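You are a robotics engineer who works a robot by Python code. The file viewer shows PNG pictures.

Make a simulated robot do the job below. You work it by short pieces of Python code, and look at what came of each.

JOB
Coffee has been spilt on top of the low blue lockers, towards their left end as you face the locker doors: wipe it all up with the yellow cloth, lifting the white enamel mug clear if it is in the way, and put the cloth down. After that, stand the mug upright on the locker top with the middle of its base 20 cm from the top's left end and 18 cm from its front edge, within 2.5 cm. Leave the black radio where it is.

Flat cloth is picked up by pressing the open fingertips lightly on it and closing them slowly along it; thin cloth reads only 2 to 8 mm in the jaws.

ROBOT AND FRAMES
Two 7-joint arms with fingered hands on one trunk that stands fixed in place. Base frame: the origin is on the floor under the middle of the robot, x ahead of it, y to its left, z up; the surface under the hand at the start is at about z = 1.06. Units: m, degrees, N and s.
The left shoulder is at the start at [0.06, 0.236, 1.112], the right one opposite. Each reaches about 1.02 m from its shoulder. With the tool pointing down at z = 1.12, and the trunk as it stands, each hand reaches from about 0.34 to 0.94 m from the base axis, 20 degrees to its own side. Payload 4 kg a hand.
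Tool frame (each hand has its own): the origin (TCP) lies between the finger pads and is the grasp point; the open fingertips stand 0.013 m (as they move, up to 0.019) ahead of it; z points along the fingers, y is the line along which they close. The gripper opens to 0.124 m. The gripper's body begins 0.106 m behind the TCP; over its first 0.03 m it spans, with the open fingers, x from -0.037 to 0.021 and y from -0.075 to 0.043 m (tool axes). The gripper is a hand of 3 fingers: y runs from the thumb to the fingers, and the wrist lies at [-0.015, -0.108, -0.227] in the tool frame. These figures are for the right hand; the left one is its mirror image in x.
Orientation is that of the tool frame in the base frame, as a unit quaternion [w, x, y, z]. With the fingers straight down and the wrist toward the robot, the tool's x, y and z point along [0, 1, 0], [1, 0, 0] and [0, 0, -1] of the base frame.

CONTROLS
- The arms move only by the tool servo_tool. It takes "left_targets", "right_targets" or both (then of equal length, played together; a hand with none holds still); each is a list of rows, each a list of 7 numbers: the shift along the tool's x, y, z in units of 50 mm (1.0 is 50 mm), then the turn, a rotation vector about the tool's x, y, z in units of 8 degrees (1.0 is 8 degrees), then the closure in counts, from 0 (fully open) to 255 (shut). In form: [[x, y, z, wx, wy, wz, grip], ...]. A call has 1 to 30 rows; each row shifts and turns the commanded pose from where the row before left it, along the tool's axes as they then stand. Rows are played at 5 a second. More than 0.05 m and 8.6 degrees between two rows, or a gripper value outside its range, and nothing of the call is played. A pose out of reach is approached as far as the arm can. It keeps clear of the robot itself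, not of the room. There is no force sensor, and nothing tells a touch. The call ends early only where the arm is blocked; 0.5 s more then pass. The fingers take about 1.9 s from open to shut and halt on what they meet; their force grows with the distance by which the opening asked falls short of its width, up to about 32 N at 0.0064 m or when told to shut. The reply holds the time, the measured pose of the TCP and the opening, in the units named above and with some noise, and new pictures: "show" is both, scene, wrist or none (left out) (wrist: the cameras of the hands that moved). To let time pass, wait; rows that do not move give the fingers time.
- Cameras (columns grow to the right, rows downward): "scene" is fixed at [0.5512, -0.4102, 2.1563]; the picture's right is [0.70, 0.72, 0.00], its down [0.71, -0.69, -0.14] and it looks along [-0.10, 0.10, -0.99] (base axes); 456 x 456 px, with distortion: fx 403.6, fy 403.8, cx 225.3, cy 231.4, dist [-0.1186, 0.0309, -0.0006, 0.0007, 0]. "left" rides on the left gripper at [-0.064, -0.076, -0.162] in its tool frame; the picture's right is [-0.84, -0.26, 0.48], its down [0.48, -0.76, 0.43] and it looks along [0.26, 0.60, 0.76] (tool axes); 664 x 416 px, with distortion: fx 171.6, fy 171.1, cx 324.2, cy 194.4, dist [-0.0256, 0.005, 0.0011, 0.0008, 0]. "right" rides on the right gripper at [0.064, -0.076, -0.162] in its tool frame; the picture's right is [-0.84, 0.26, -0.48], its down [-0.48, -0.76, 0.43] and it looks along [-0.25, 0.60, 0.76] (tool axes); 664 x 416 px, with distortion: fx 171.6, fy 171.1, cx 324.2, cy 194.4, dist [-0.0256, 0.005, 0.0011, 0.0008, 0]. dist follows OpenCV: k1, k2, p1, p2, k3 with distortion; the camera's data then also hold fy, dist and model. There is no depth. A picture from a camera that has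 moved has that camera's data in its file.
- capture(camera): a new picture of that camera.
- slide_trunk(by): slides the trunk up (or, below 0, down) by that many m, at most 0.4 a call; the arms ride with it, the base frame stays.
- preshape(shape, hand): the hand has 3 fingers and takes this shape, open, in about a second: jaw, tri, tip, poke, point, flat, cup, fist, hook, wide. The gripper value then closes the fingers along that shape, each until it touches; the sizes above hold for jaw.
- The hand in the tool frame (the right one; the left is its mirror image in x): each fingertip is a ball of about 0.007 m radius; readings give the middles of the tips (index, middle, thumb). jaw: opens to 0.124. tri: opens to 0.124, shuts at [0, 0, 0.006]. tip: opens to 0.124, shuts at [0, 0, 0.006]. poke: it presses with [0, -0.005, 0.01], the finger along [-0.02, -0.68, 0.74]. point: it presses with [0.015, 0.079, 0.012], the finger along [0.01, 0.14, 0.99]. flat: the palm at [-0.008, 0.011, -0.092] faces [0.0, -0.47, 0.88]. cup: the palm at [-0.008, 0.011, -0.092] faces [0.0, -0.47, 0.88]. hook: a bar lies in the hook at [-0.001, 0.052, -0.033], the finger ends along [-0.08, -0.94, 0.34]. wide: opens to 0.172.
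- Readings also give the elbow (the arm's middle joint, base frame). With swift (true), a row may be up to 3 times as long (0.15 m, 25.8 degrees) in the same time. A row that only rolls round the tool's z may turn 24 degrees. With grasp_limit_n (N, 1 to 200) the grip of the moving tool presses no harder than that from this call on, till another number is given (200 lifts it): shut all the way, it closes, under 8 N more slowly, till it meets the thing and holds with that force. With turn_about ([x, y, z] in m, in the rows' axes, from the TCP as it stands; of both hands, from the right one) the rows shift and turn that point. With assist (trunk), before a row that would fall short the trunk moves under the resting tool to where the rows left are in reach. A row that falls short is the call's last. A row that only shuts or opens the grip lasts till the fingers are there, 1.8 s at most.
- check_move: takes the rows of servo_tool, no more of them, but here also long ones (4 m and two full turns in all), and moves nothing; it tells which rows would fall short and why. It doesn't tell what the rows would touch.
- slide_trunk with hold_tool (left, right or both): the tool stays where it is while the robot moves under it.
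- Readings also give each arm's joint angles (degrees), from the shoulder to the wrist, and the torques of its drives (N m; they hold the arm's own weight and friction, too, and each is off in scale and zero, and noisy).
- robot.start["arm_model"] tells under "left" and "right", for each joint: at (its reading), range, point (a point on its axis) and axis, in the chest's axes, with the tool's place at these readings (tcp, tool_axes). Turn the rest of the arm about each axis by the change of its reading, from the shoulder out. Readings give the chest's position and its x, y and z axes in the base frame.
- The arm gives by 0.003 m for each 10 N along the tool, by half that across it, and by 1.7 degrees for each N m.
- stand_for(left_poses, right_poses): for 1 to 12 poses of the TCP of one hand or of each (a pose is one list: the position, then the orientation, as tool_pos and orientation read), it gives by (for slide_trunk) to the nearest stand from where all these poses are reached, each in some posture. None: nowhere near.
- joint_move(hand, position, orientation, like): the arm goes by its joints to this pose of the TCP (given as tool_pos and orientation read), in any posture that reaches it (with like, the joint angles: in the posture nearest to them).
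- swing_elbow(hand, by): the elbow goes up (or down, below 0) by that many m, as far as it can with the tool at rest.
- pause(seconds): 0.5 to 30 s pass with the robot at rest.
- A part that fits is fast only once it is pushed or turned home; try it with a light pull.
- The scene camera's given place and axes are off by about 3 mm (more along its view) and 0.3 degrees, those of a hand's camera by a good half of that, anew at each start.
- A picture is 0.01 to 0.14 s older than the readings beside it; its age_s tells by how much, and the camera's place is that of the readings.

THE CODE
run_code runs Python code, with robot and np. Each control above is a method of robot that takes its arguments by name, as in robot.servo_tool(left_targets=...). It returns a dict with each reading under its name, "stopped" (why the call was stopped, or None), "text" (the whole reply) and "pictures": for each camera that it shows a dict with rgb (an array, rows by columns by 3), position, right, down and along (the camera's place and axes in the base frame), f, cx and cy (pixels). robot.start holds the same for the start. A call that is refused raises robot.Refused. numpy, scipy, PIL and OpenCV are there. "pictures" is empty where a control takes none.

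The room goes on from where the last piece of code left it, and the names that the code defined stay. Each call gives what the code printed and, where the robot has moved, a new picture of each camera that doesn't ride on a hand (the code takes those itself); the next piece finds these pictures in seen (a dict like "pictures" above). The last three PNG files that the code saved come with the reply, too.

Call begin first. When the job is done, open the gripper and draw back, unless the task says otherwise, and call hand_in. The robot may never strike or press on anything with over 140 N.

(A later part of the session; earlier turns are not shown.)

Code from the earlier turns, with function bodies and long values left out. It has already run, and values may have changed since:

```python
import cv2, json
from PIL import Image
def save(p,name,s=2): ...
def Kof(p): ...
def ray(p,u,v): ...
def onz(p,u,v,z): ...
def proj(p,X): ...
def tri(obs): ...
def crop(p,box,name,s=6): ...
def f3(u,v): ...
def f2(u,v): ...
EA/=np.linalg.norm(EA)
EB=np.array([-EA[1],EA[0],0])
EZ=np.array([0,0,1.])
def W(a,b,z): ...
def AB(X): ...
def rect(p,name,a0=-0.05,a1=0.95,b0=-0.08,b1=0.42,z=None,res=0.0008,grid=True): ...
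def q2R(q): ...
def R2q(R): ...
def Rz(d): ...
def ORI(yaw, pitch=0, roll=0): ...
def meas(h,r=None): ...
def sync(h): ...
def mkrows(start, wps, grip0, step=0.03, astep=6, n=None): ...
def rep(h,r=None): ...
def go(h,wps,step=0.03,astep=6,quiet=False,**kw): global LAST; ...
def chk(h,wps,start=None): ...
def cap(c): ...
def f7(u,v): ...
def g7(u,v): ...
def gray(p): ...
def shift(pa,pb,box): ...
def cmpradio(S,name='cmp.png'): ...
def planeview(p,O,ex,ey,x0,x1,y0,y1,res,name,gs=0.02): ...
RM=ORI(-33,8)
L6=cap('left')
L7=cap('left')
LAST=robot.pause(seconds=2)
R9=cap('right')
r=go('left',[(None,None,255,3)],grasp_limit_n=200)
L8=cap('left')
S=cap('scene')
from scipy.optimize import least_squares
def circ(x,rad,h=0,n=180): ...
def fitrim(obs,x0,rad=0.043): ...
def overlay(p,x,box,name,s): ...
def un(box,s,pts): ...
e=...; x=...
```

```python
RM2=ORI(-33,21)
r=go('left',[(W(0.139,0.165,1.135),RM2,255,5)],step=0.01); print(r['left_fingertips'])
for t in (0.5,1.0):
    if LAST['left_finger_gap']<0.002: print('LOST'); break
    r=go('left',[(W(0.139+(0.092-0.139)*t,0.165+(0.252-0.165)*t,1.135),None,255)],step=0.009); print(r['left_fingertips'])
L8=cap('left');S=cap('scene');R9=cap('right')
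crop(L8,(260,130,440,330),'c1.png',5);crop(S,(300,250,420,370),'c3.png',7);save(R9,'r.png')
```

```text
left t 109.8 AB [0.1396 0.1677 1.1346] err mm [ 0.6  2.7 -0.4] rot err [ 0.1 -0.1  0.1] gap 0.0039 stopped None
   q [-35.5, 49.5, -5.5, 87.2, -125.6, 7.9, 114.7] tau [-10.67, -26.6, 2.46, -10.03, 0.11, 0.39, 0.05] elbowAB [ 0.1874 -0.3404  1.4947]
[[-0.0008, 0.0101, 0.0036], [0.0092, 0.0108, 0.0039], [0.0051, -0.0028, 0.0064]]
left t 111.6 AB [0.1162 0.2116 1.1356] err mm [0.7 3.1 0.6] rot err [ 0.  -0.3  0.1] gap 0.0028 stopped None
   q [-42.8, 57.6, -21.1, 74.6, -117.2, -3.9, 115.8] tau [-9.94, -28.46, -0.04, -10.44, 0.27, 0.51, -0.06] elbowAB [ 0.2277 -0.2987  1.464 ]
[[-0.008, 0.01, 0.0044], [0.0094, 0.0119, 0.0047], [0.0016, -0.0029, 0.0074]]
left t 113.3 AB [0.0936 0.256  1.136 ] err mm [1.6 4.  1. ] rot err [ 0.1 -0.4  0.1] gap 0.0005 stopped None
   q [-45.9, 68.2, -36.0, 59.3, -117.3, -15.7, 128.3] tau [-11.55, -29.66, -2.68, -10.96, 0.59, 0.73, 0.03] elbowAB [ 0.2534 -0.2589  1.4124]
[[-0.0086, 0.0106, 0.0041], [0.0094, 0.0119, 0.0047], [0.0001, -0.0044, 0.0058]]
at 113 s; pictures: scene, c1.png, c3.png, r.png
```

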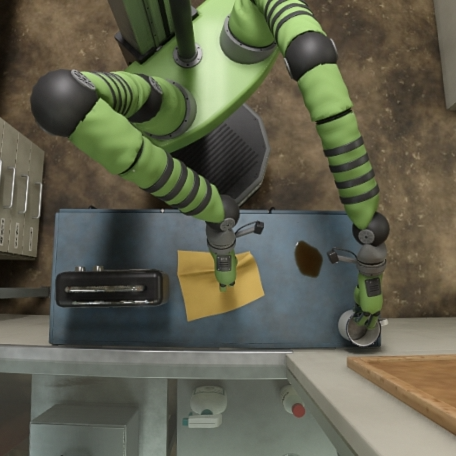

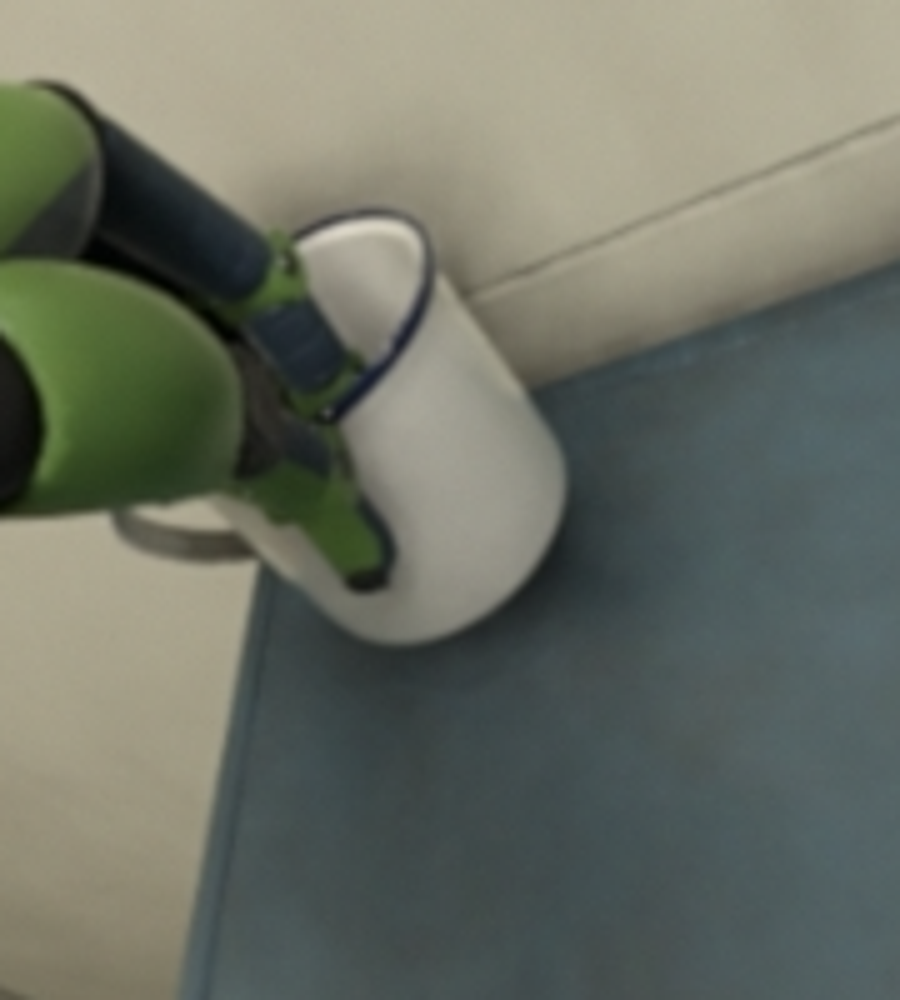

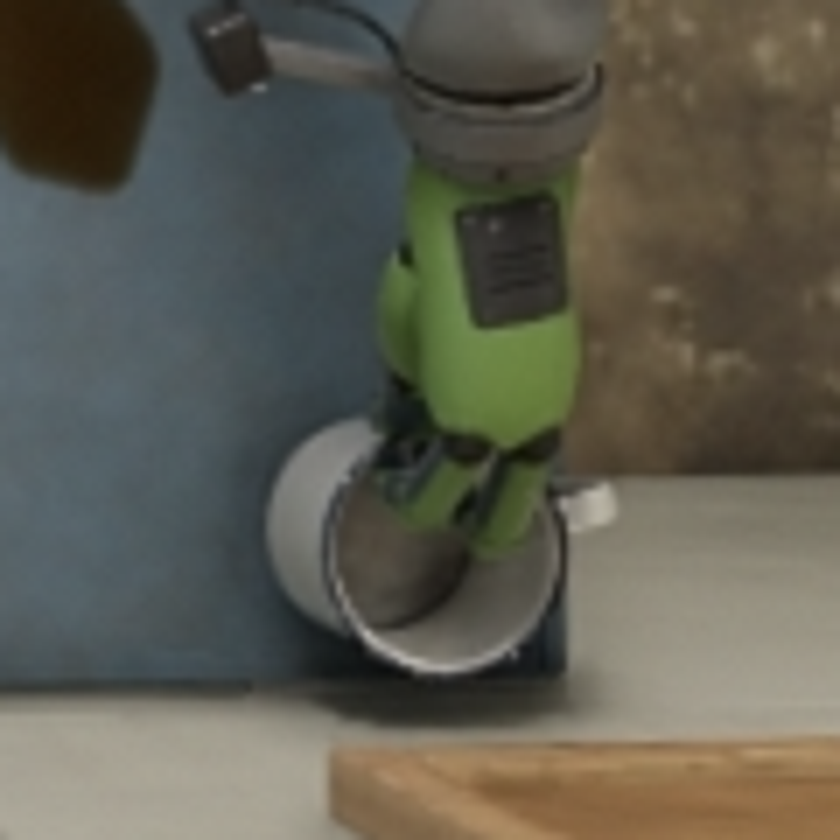

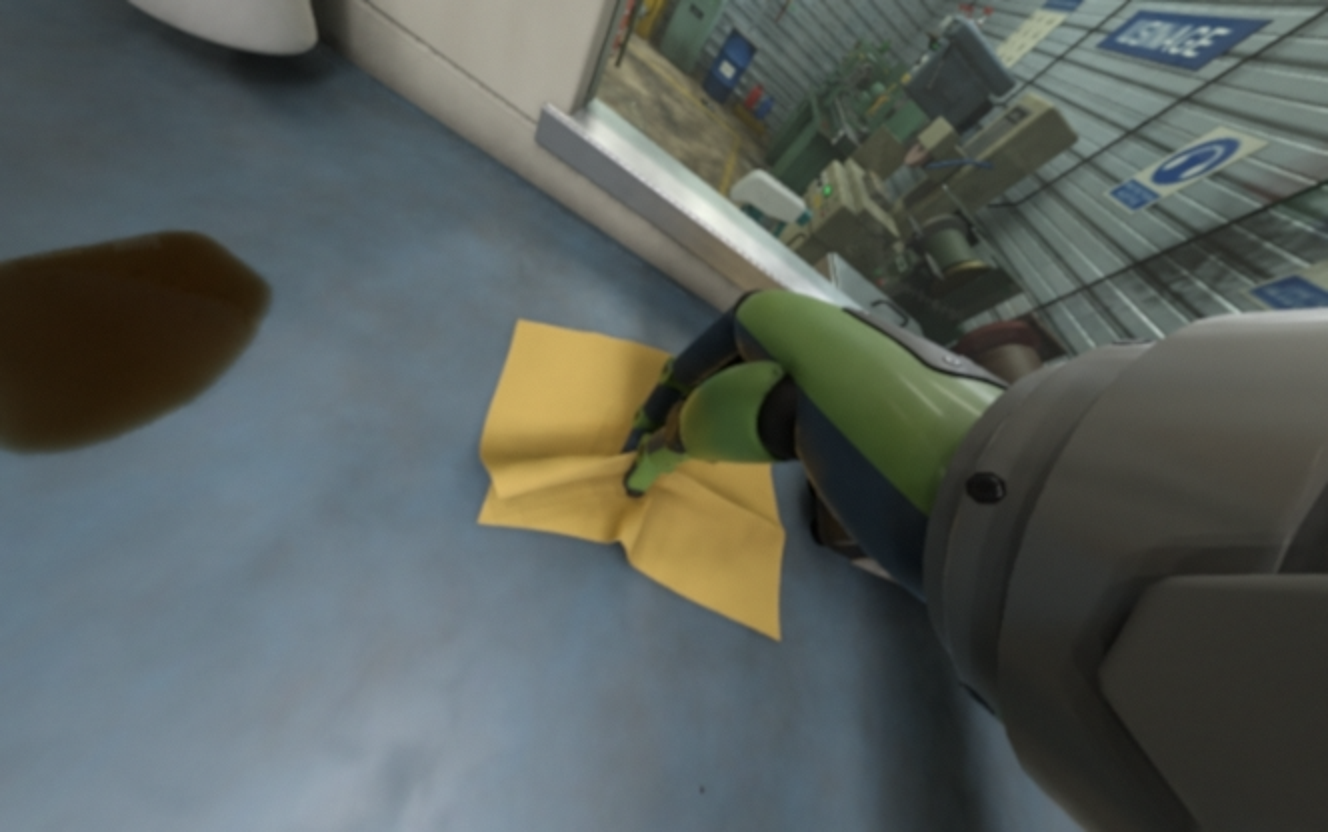

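```python
for z in (1.126,1.121,1.118,1.115):
    r=go('left',[(W(0.093,0.251,z),None,255,2)],step=0.005)
    if r['left_joint torques'][3]>-8.0: break
L8=cap('left');S=cap('scene');R9=cap('right')
crop(L8,(260,130,440,330),'c1.png',5);crop(S,(300,250,420,370),'c3.png',7);crop(R9,(0,0,220,110),'r.png',4)
```

```text
left t 114.2 AB [0.0943 0.254  1.125 ] err mm [ 1.3  3.  -1. ] rot err [-0.  -0.2  0.1] gap 0.0005 stopped None
   q [-45.1, 67.8, -33.7, 60.4, -117.1, -13.8, 126.3] tau [-10.57, -30.64, -2.06, -10.75, 0.54, 0.7, -0.04] elbowAB [ 0.2508 -0.259   1.4117]
left t 115.1 AB [0.0943 0.255  1.1209] err mm [ 1.3  4.  -0.1] rot err [ 0.1 -0.2  0.1] gap 0.0028 stopped None
   q [-44.7, 68.1, -33.1, 60.3, -116.8, -13.4, 125.5] tau [-10.97, -30.2, -2.14, -10.9, 0.48, 0.62, 0.02] elbowAB [ 0.2486 -0.2611  1.4095]
left t 116.5 AB [0.0946 0.2545 1.1176] err mm [ 1.6  3.5 -0.4] rot err [ 0.  -0.3  0.1] gap 0.0019 stopped None
   q [-44.4, 68.1, -32.5, 60.5, -116.6, -13.0, 124.9] tau [-9.99, -30.81, -2.31, -11.11, 0.44, 0.57, -0.06] elbowAB [ 0.2464 -0.2612  1.4076]
left t 117.7 AB [0.0942 0.2554 1.1195] err mm [1.2 4.4 4.5] rot err [-0.6 -0.3 -0.2] gap 0.0 stopped None
   q [-43.9, 67.7, -31.2, 60.9, -115.9, -11.9, 123.4] tau [-9.1, -24.12, -1.74, -6.61, -0.06, -0.39, -0.31] elbowAB [ 0.2447 -0.2582  1.4116]
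at 118 s; pictures: scene, c1.png, c3.png, r.png
```

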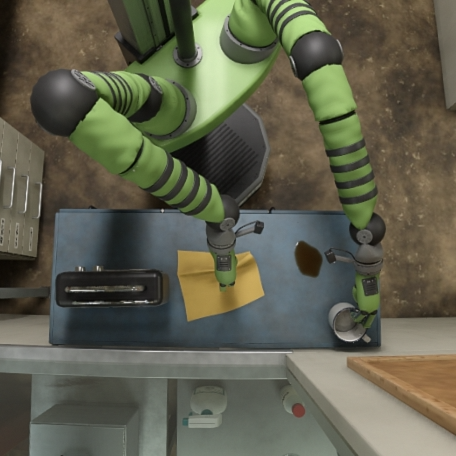

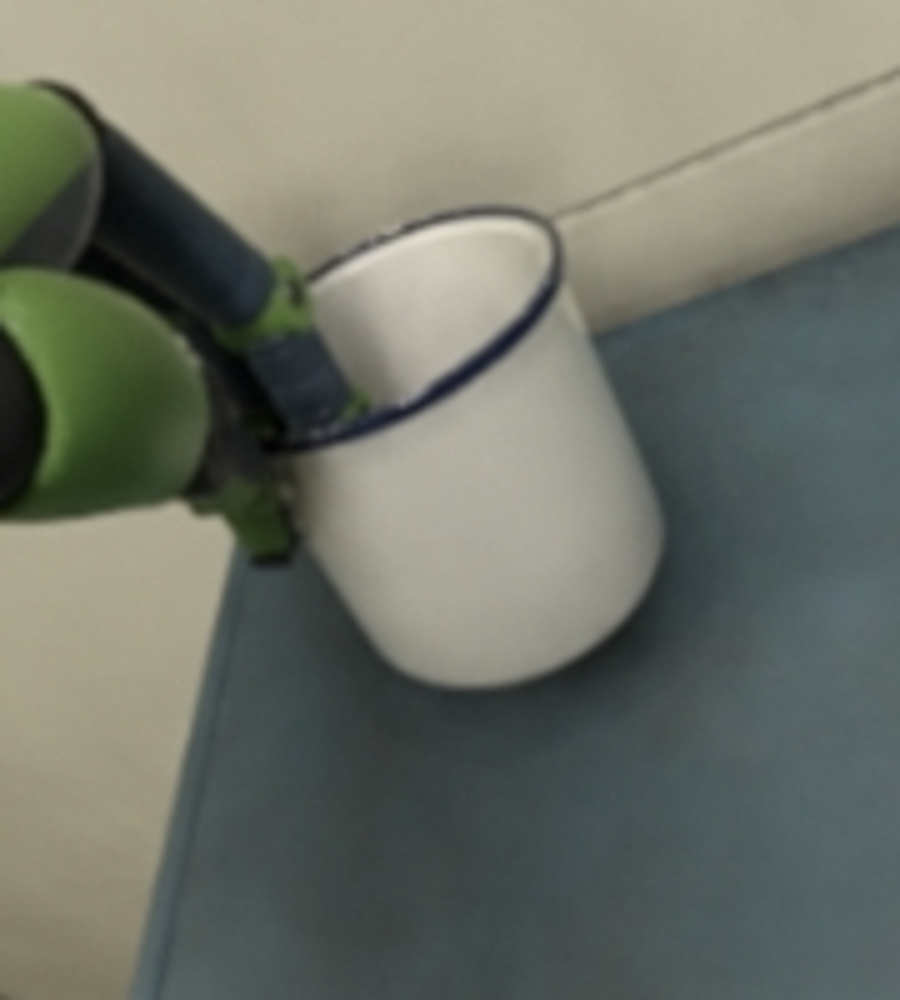

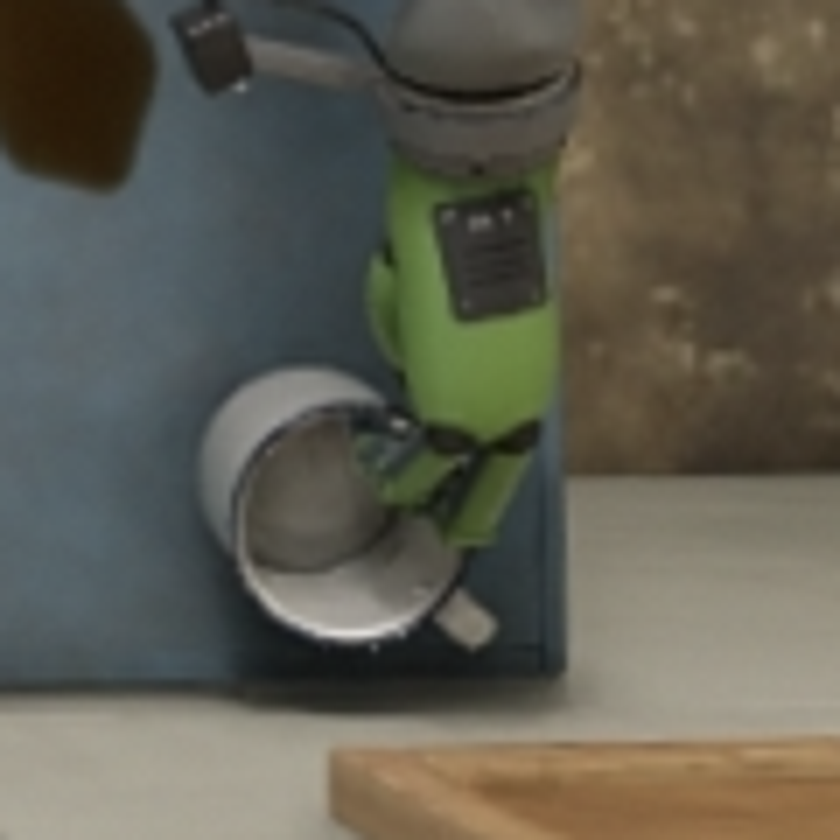

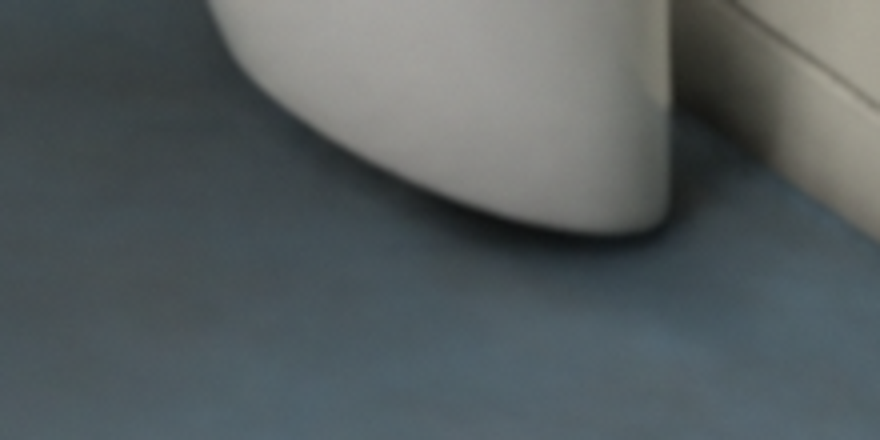

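```python
r=go('left',[(None,None,232,3),(None,None,205,4),(None,None,205,3)]); print(r['left_fingertips'])
L8=cap('left');S=cap('scene');R9=cap('right')
crop(L8,(260,130,440,330),'c1.png',5);crop(S,(300,250,420,370),'c3.png',7);crop(R9,(0,0,220,110),'r.png',4)
```

```text
left t 121.8 AB [0.0942 0.2526 1.115 ] err mm [1.2 1.6 0. ] rot err [ 0.1 -0.2  0.1] gap 0.0241 stopped None
   q [-44.3, 68.1, -32.2, 60.8, -116.3, -12.6, 124.3] tau [-10.54, -29.24, -1.98, -10.02, 0.38, 0.41, 0.02] elbowAB [ 0.2432 -0.2616  1.4107]
[[-0.0081, 0.0191, 0.0048], [0.0097, 0.0187, 0.005], [0.0001, -0.0193, 0.0083]]
at 122 s; pictures: scene, c1.png, c3.png, r.png
```

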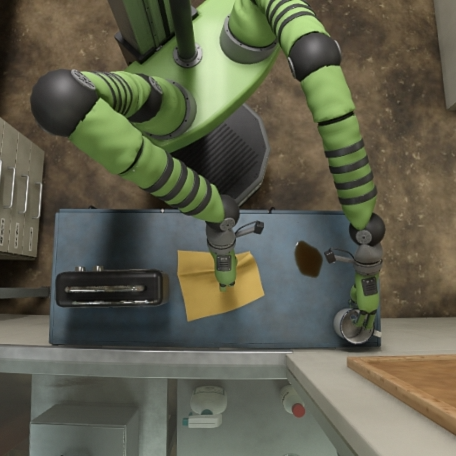

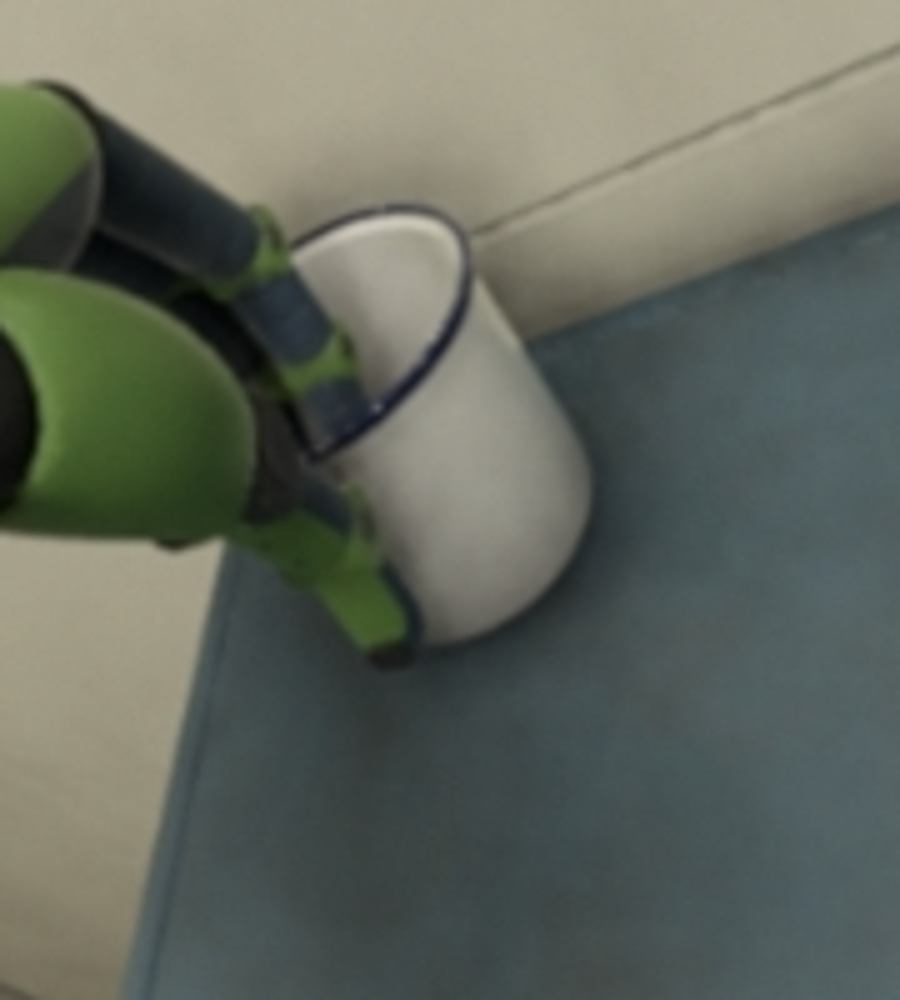

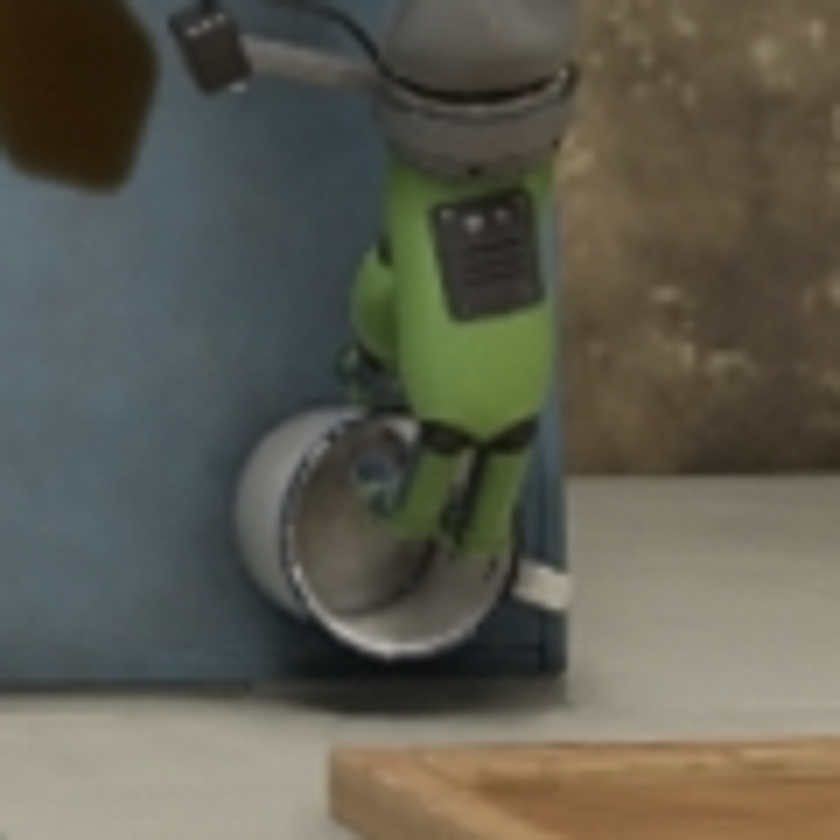

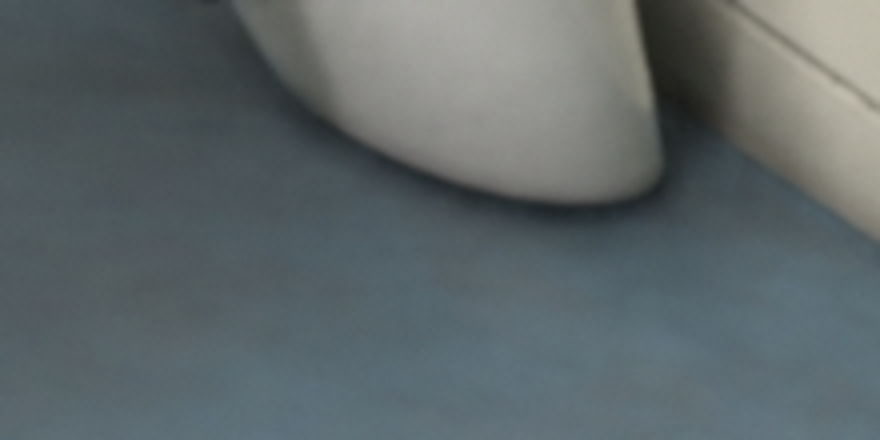

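```python
go('left',[(None,None,178,3),(W(0.093,0.251,1.175),None,178)],step=0.012)
Lm=cap('left')
go('left',[(W(0.05,0.17,1.21),ORI(-36,15),178),(W(-0.10,0.03,1.22),ORI(-62,20),178)])
L12=cap('left');save(L12,'l.png')
S3=cap('scene');rect(S3,'rs.png',a0=-0.05,a1=0.65,res=0.0006)
planeview(S3,W(0,0,1.136),EA,EB,0.0,0.2,0.2,0.38,0.0003,'c3.png')
```

```text
left t 124.5 AB [0.0931 0.2535 1.1748] err mm [ 0.1  2.5 -0.2] rot err [ 0.1 -0.2  0.1] gap 0.0376 stopped None
   q [-48.4, 67.4, -41.7, 57.2, -120.5, -20.5, 135.4] tau [-10.51, -28.05, -3.32, -10.19, 0.42, 0.52, 0.02] elbowAB [ 0.2669 -0.2635  1.4196]
left t 127.3 AB [-0.1007  0.0307  1.221 ] err mm [-0.7  0.7  1. ] rot err [-0.2 -0.  -0.2] gap 0.0376 stopped None
   q [-18.1, 45.7, -25.9, 65.1, -119.9, -57.0, 88.9] tau [-10.75, -24.79, 0.91, -9.65, 1.04, -0.04, 0.02] elbowAB [ 0.09   -0.3995  1.4773]
at 127 s; pictures: scene, l.png, rs.png, c3.png
```

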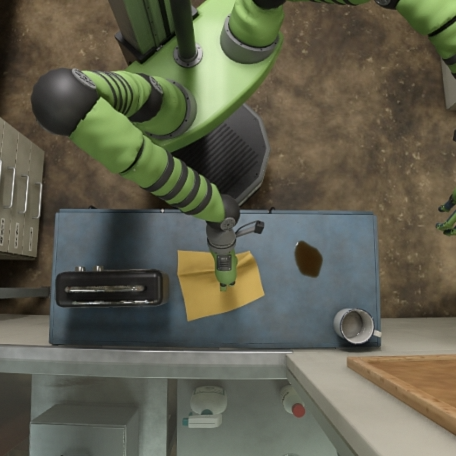

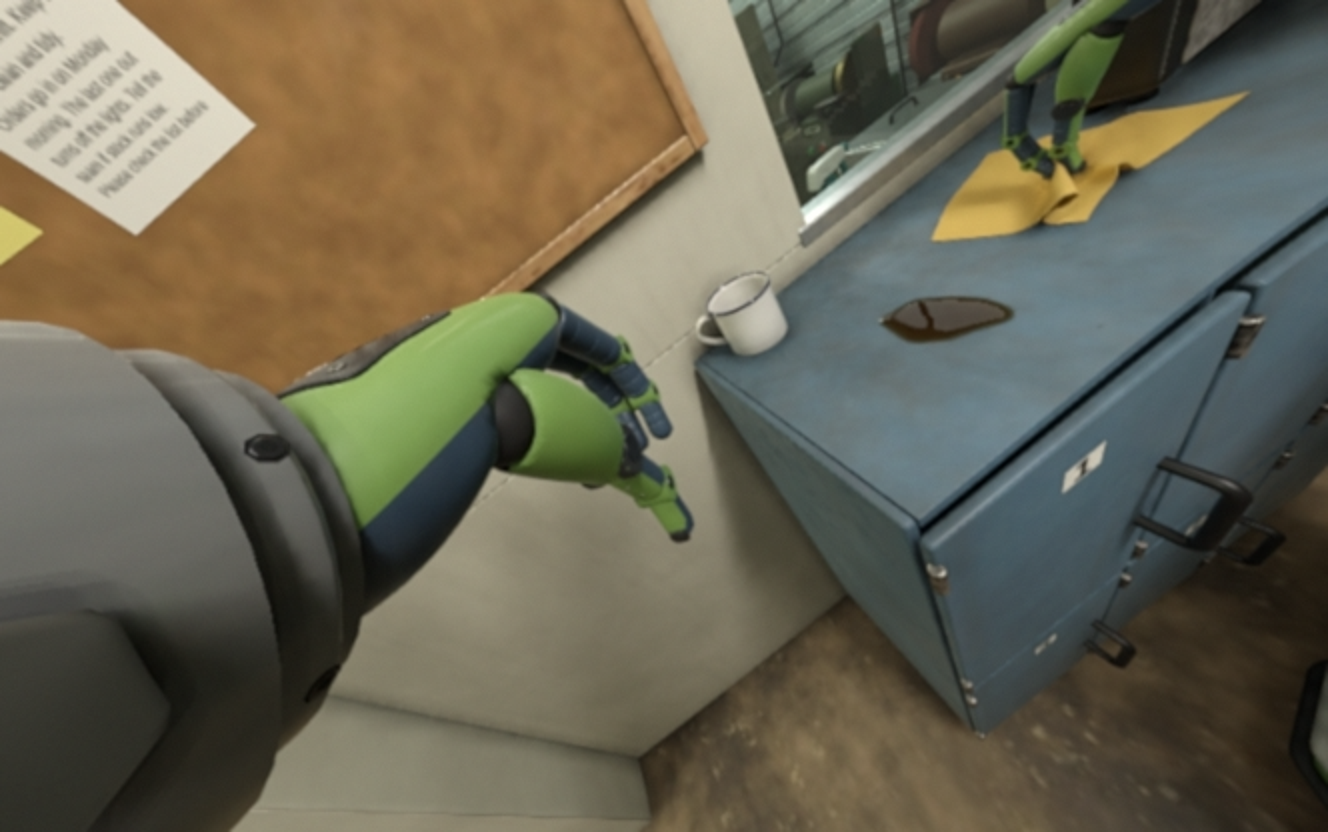

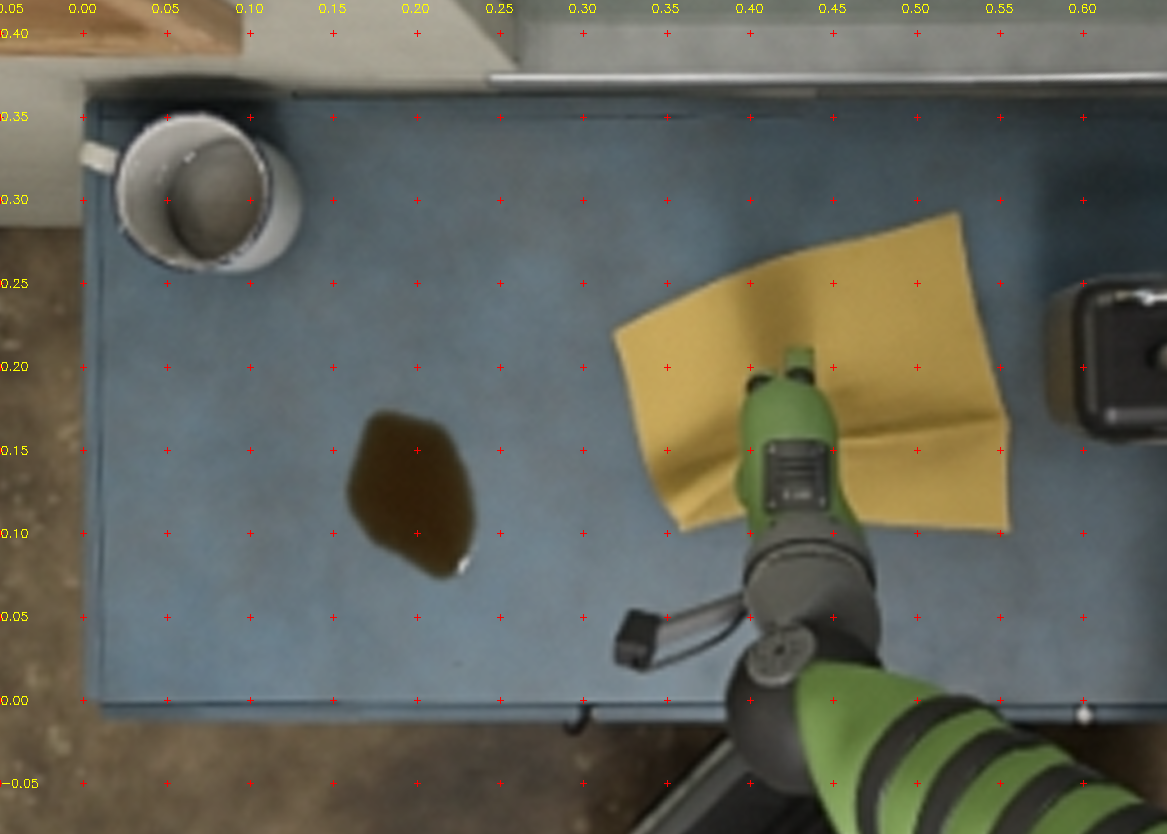

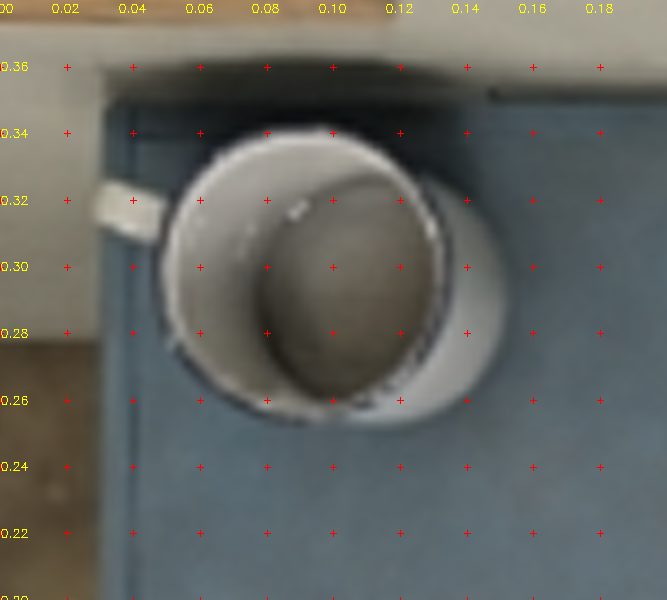

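```python
r=go('right',[(W(0.37,0.105,1.088),None,255),(W(0.27,0.105,1.085),None,255)],step=0.012)
L13=cap('left');crop(L13,(340,30,664,260),'l.png',4)
R13=cap('right');crop(R13,(100,100,460,400),'r.png',3)
S3=cap('scene');rect(S3,'rs.png',a0=-0.05,a1=0.55,res=0.0006)
```

```text
right t 130.7 AB [0.2676 0.1048 1.0834] err mm [-2.4 -0.2 -1.6] rot err [-0.  -0.3  0.3] gap 0.0021 stopped None
   q [4.2, 25.8, 20.1, 119.1, -84.0, 57.7, 116.9] tau [-6.19, -16.78, 5.43, -5.02, -0.6, 0.24, 0.0] elbowAB [ 0.5826 -0.0405  1.5356]
at 131 s; pictures: scene, l.png, r.png, rs.png
```

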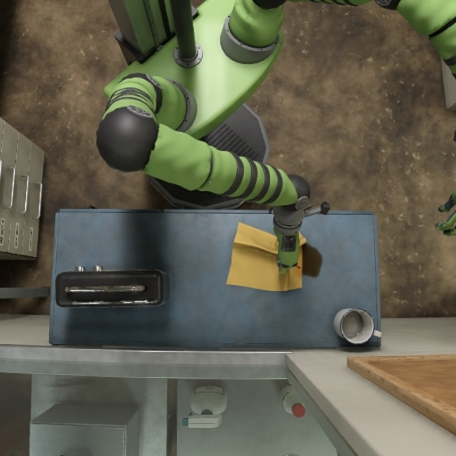

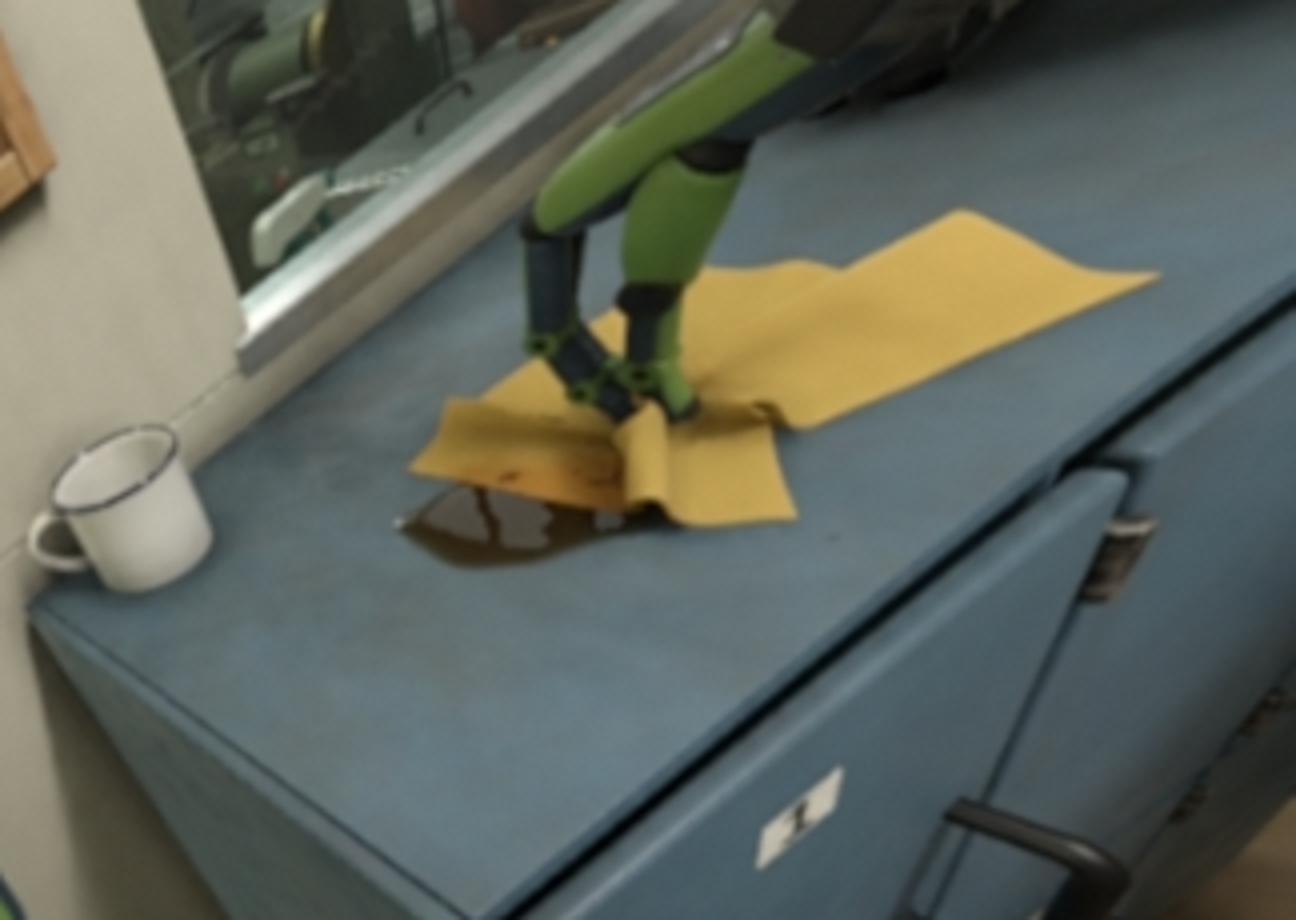

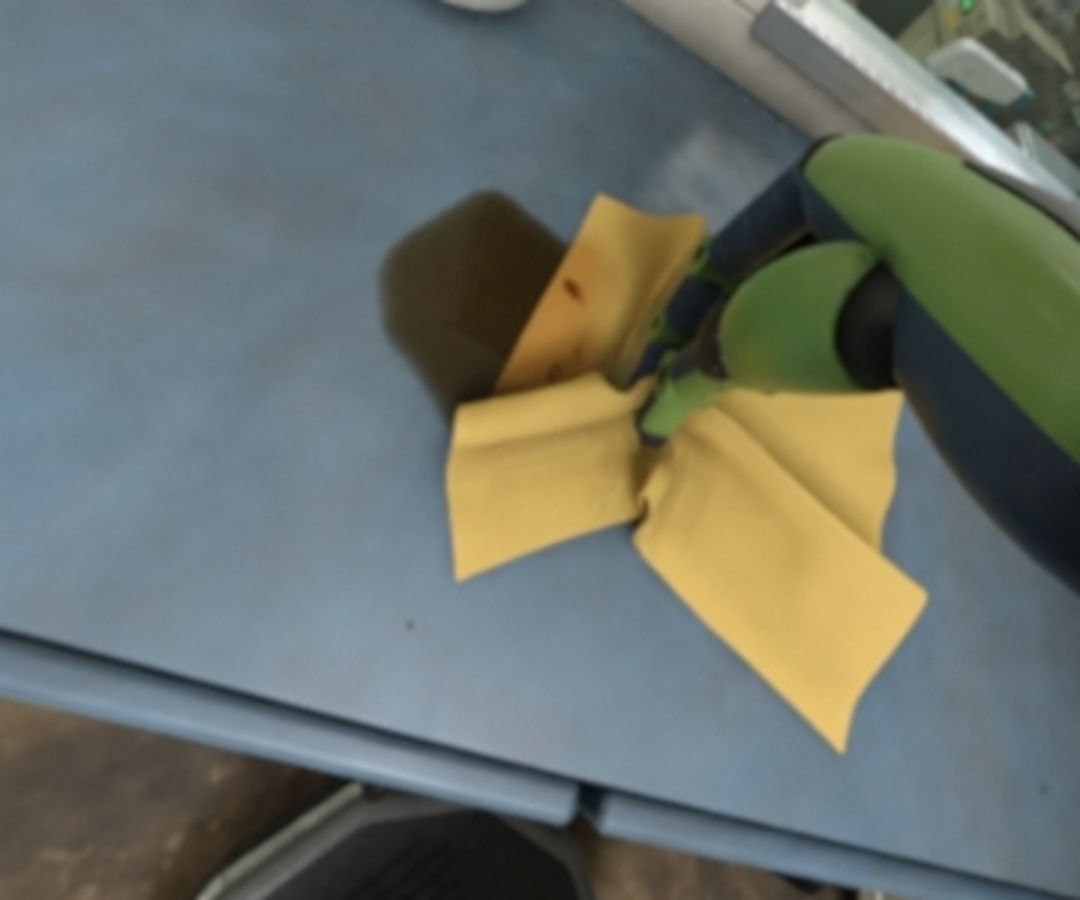

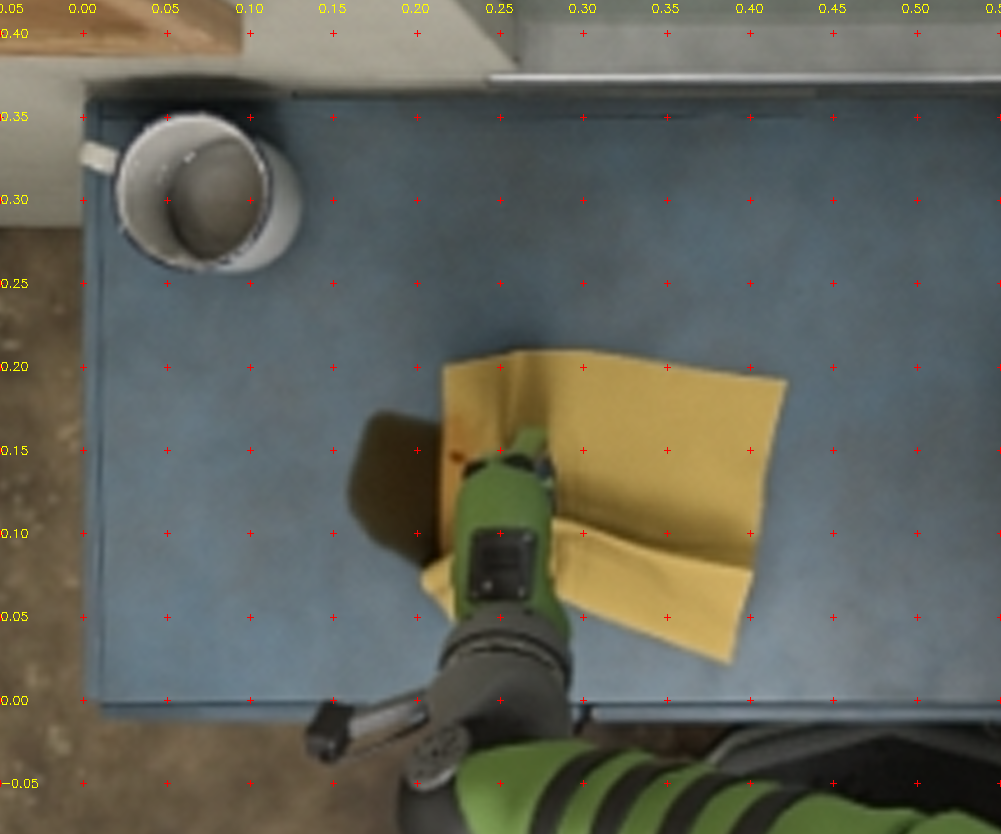

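```python
r=go('right',[(W(0.235,0.10,1.079),None,255),(W(0.135,0.085,1.079),None,255)],step=0.005)
L13=cap('left');crop(L13,(340,30,664,260),'l.png',4)
LAST=robot.pause(seconds=3)
R13=cap('right');crop(R13,(100,100,460,400),'r.png',3)
S3=cap('scene');rect(S3,'rs.png',a0=-0.05,a1=0.55,res=0.0006)
```

```text
right t 137.4 AB [0.1328 0.0855 1.0769] err mm [-2.2  0.5 -2.1] rot err [ 0.1 -0.2  0.3] gap 0.002 stopped None
   q [-5.1, 42.0, 21.7, 98.7, -80.8, 67.1, 114.5] tau [-7.62, -21.47, 6.37, -5.08, -0.55, 0.09, -0.05] elbowAB [ 0.4817 -0.027   1.4796]
at 140 s; pictures: scene, l.png, r.png, rs.png
```

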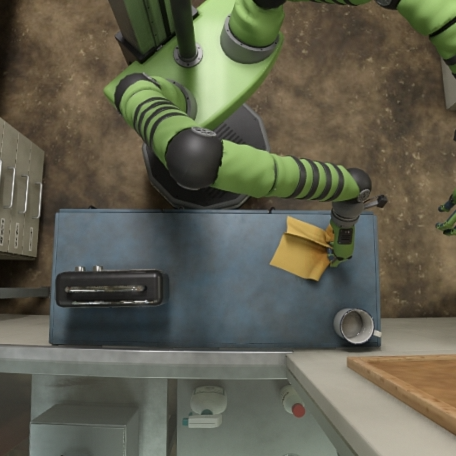

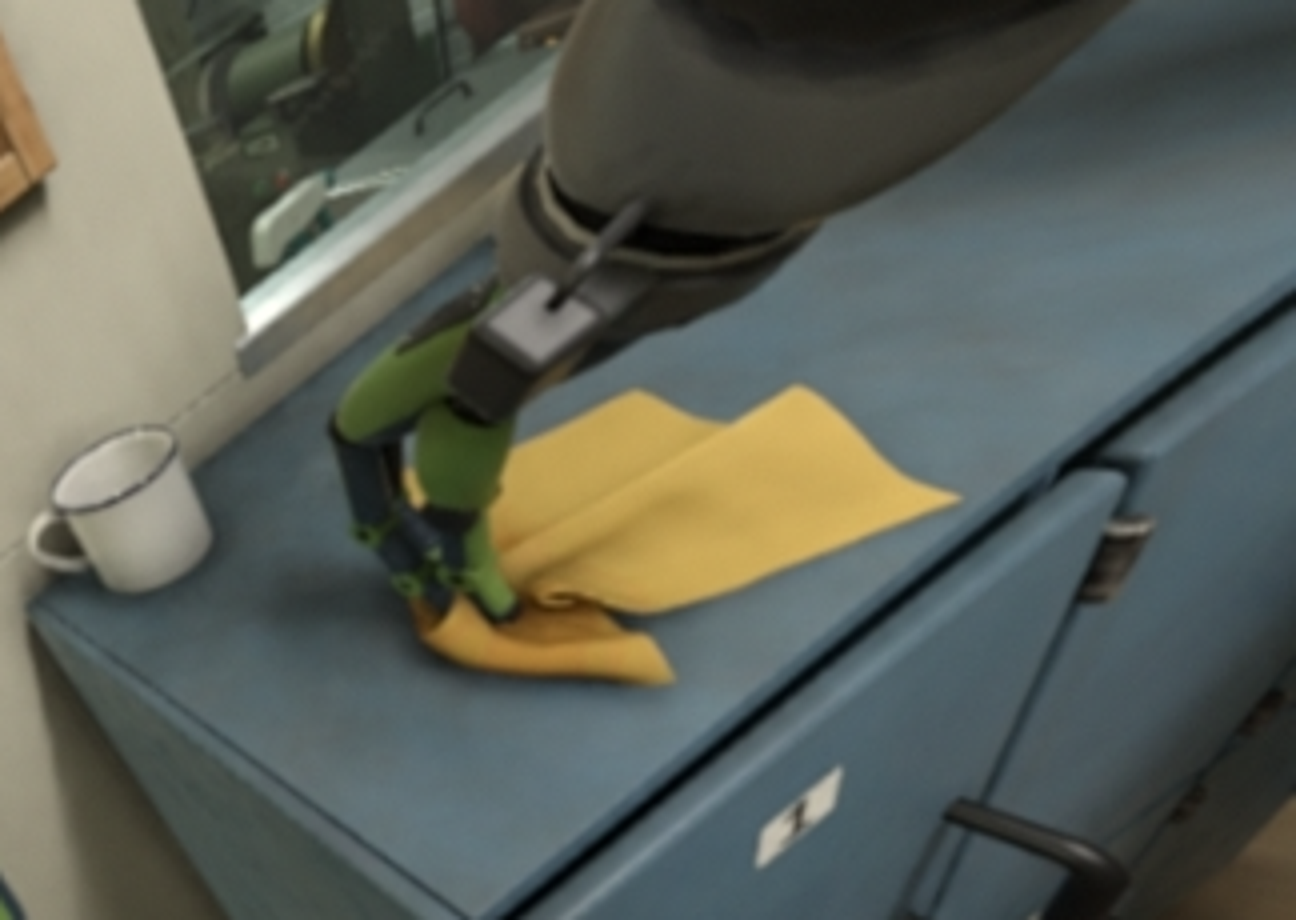

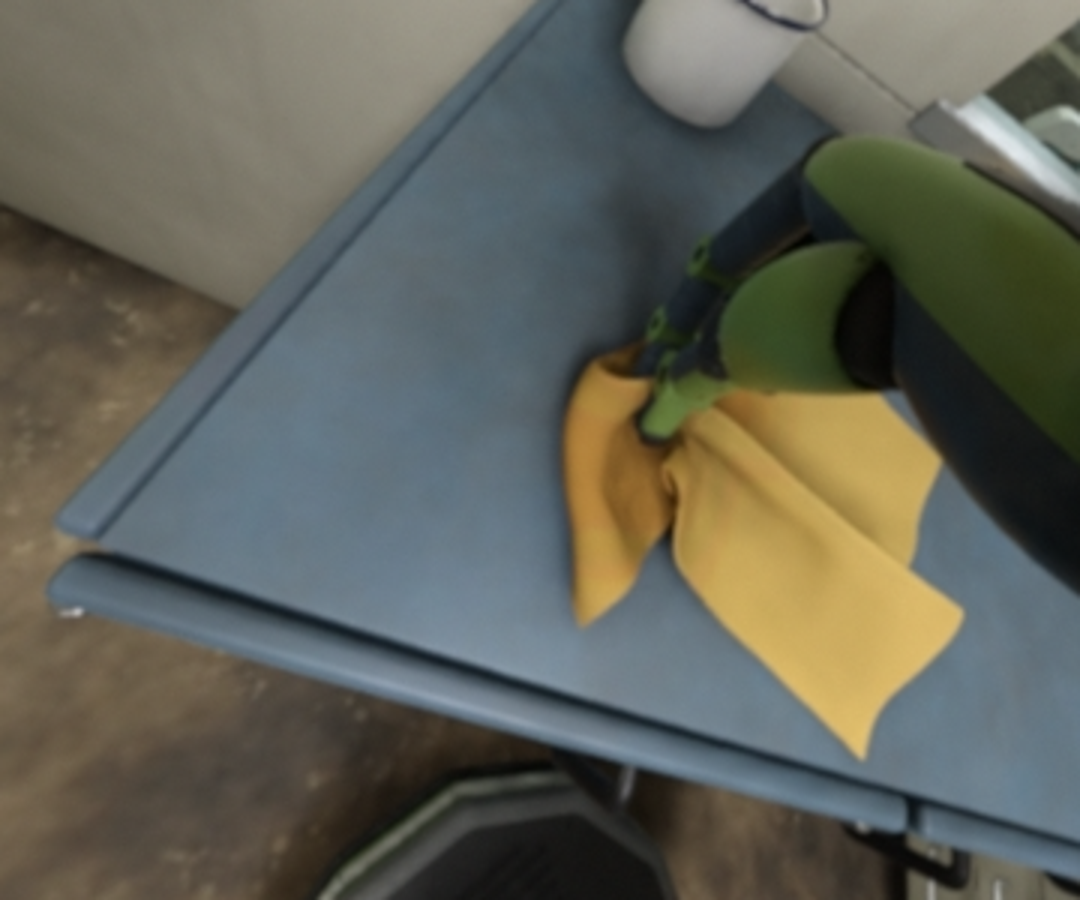

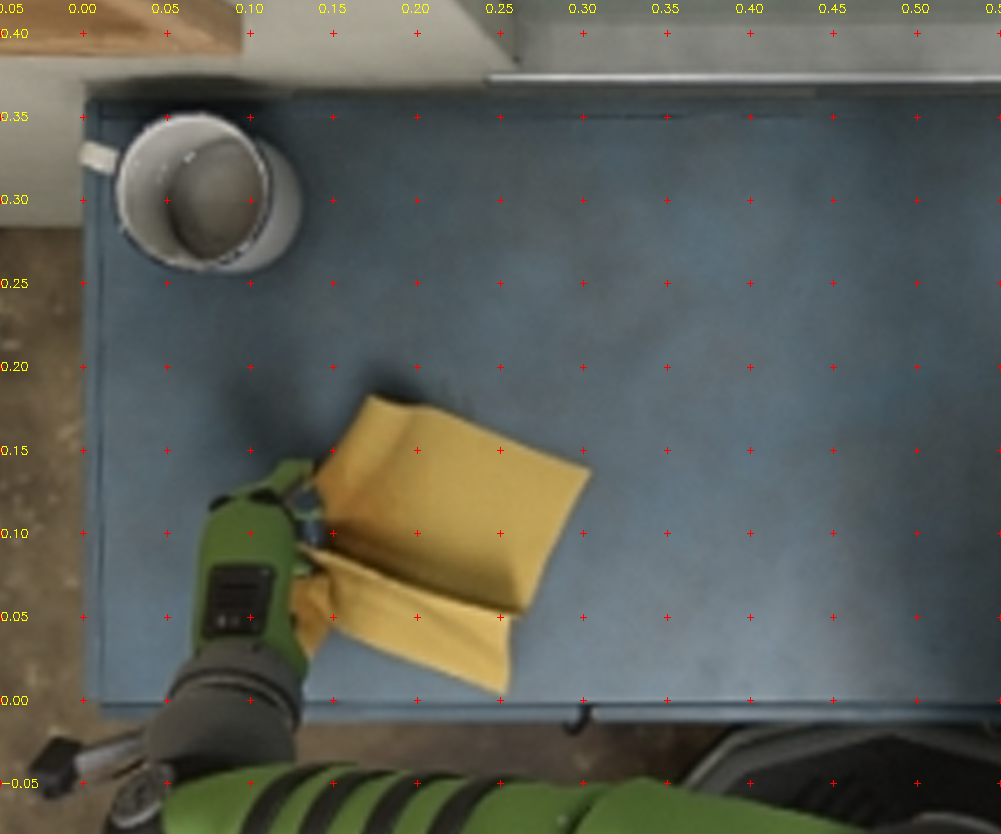

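```python
r=go('right',[(W(0.135,0.145,1.079),None,255)],step=0.005)
r=go('right',[(W(0.20,0.15,1.16),None,255),(W(0.24,0.15,1.25),None,255),(W(0.40,0.17,1.26),ORI(-45),255)],step=0.015)
L13=cap('left');crop(L13,(340,30,664,260),'l.png',4)
R13=cap('right');save(R13,'r.png')
S3=cap('scene');rect(S3,'rs.png',a0=-0.05,a1=0.55,res=0.0006,grid=False)
```

```text
right t 143.2 AB [0.1332 0.1463 1.0762] err mm [-1.8  1.3 -2.8] rot err [ 0.1 -0.2  0.3] gap 0.0021 stopped None
   q [-1.8, 43.3, 20.1, 92.4, -80.8, 64.3, 107.4] tau [-7.62, -22.75, 5.99, -5.3, -0.6, 0.04, -0.06] elbowAB [ 0.4833 -0.0085  1.4702]
right t 149.3 AB [0.397  0.1719 1.2599] err mm [-3.   1.9 -0.1] rot err [ 0.1 -0.2  0.3] gap 0.002 stopped None
   q [14.3, 0.7, 18.9, 113.2, -60.7, 54.6, 77.3] tau [-3.93, -12.55, 4.55, -7.37, -0.44, -0.21, -0.08] elbowAB [ 0.7098 -0.1409  1.5862]
at 151 s; pictures: scene, l.png, r.png, rs.png
```

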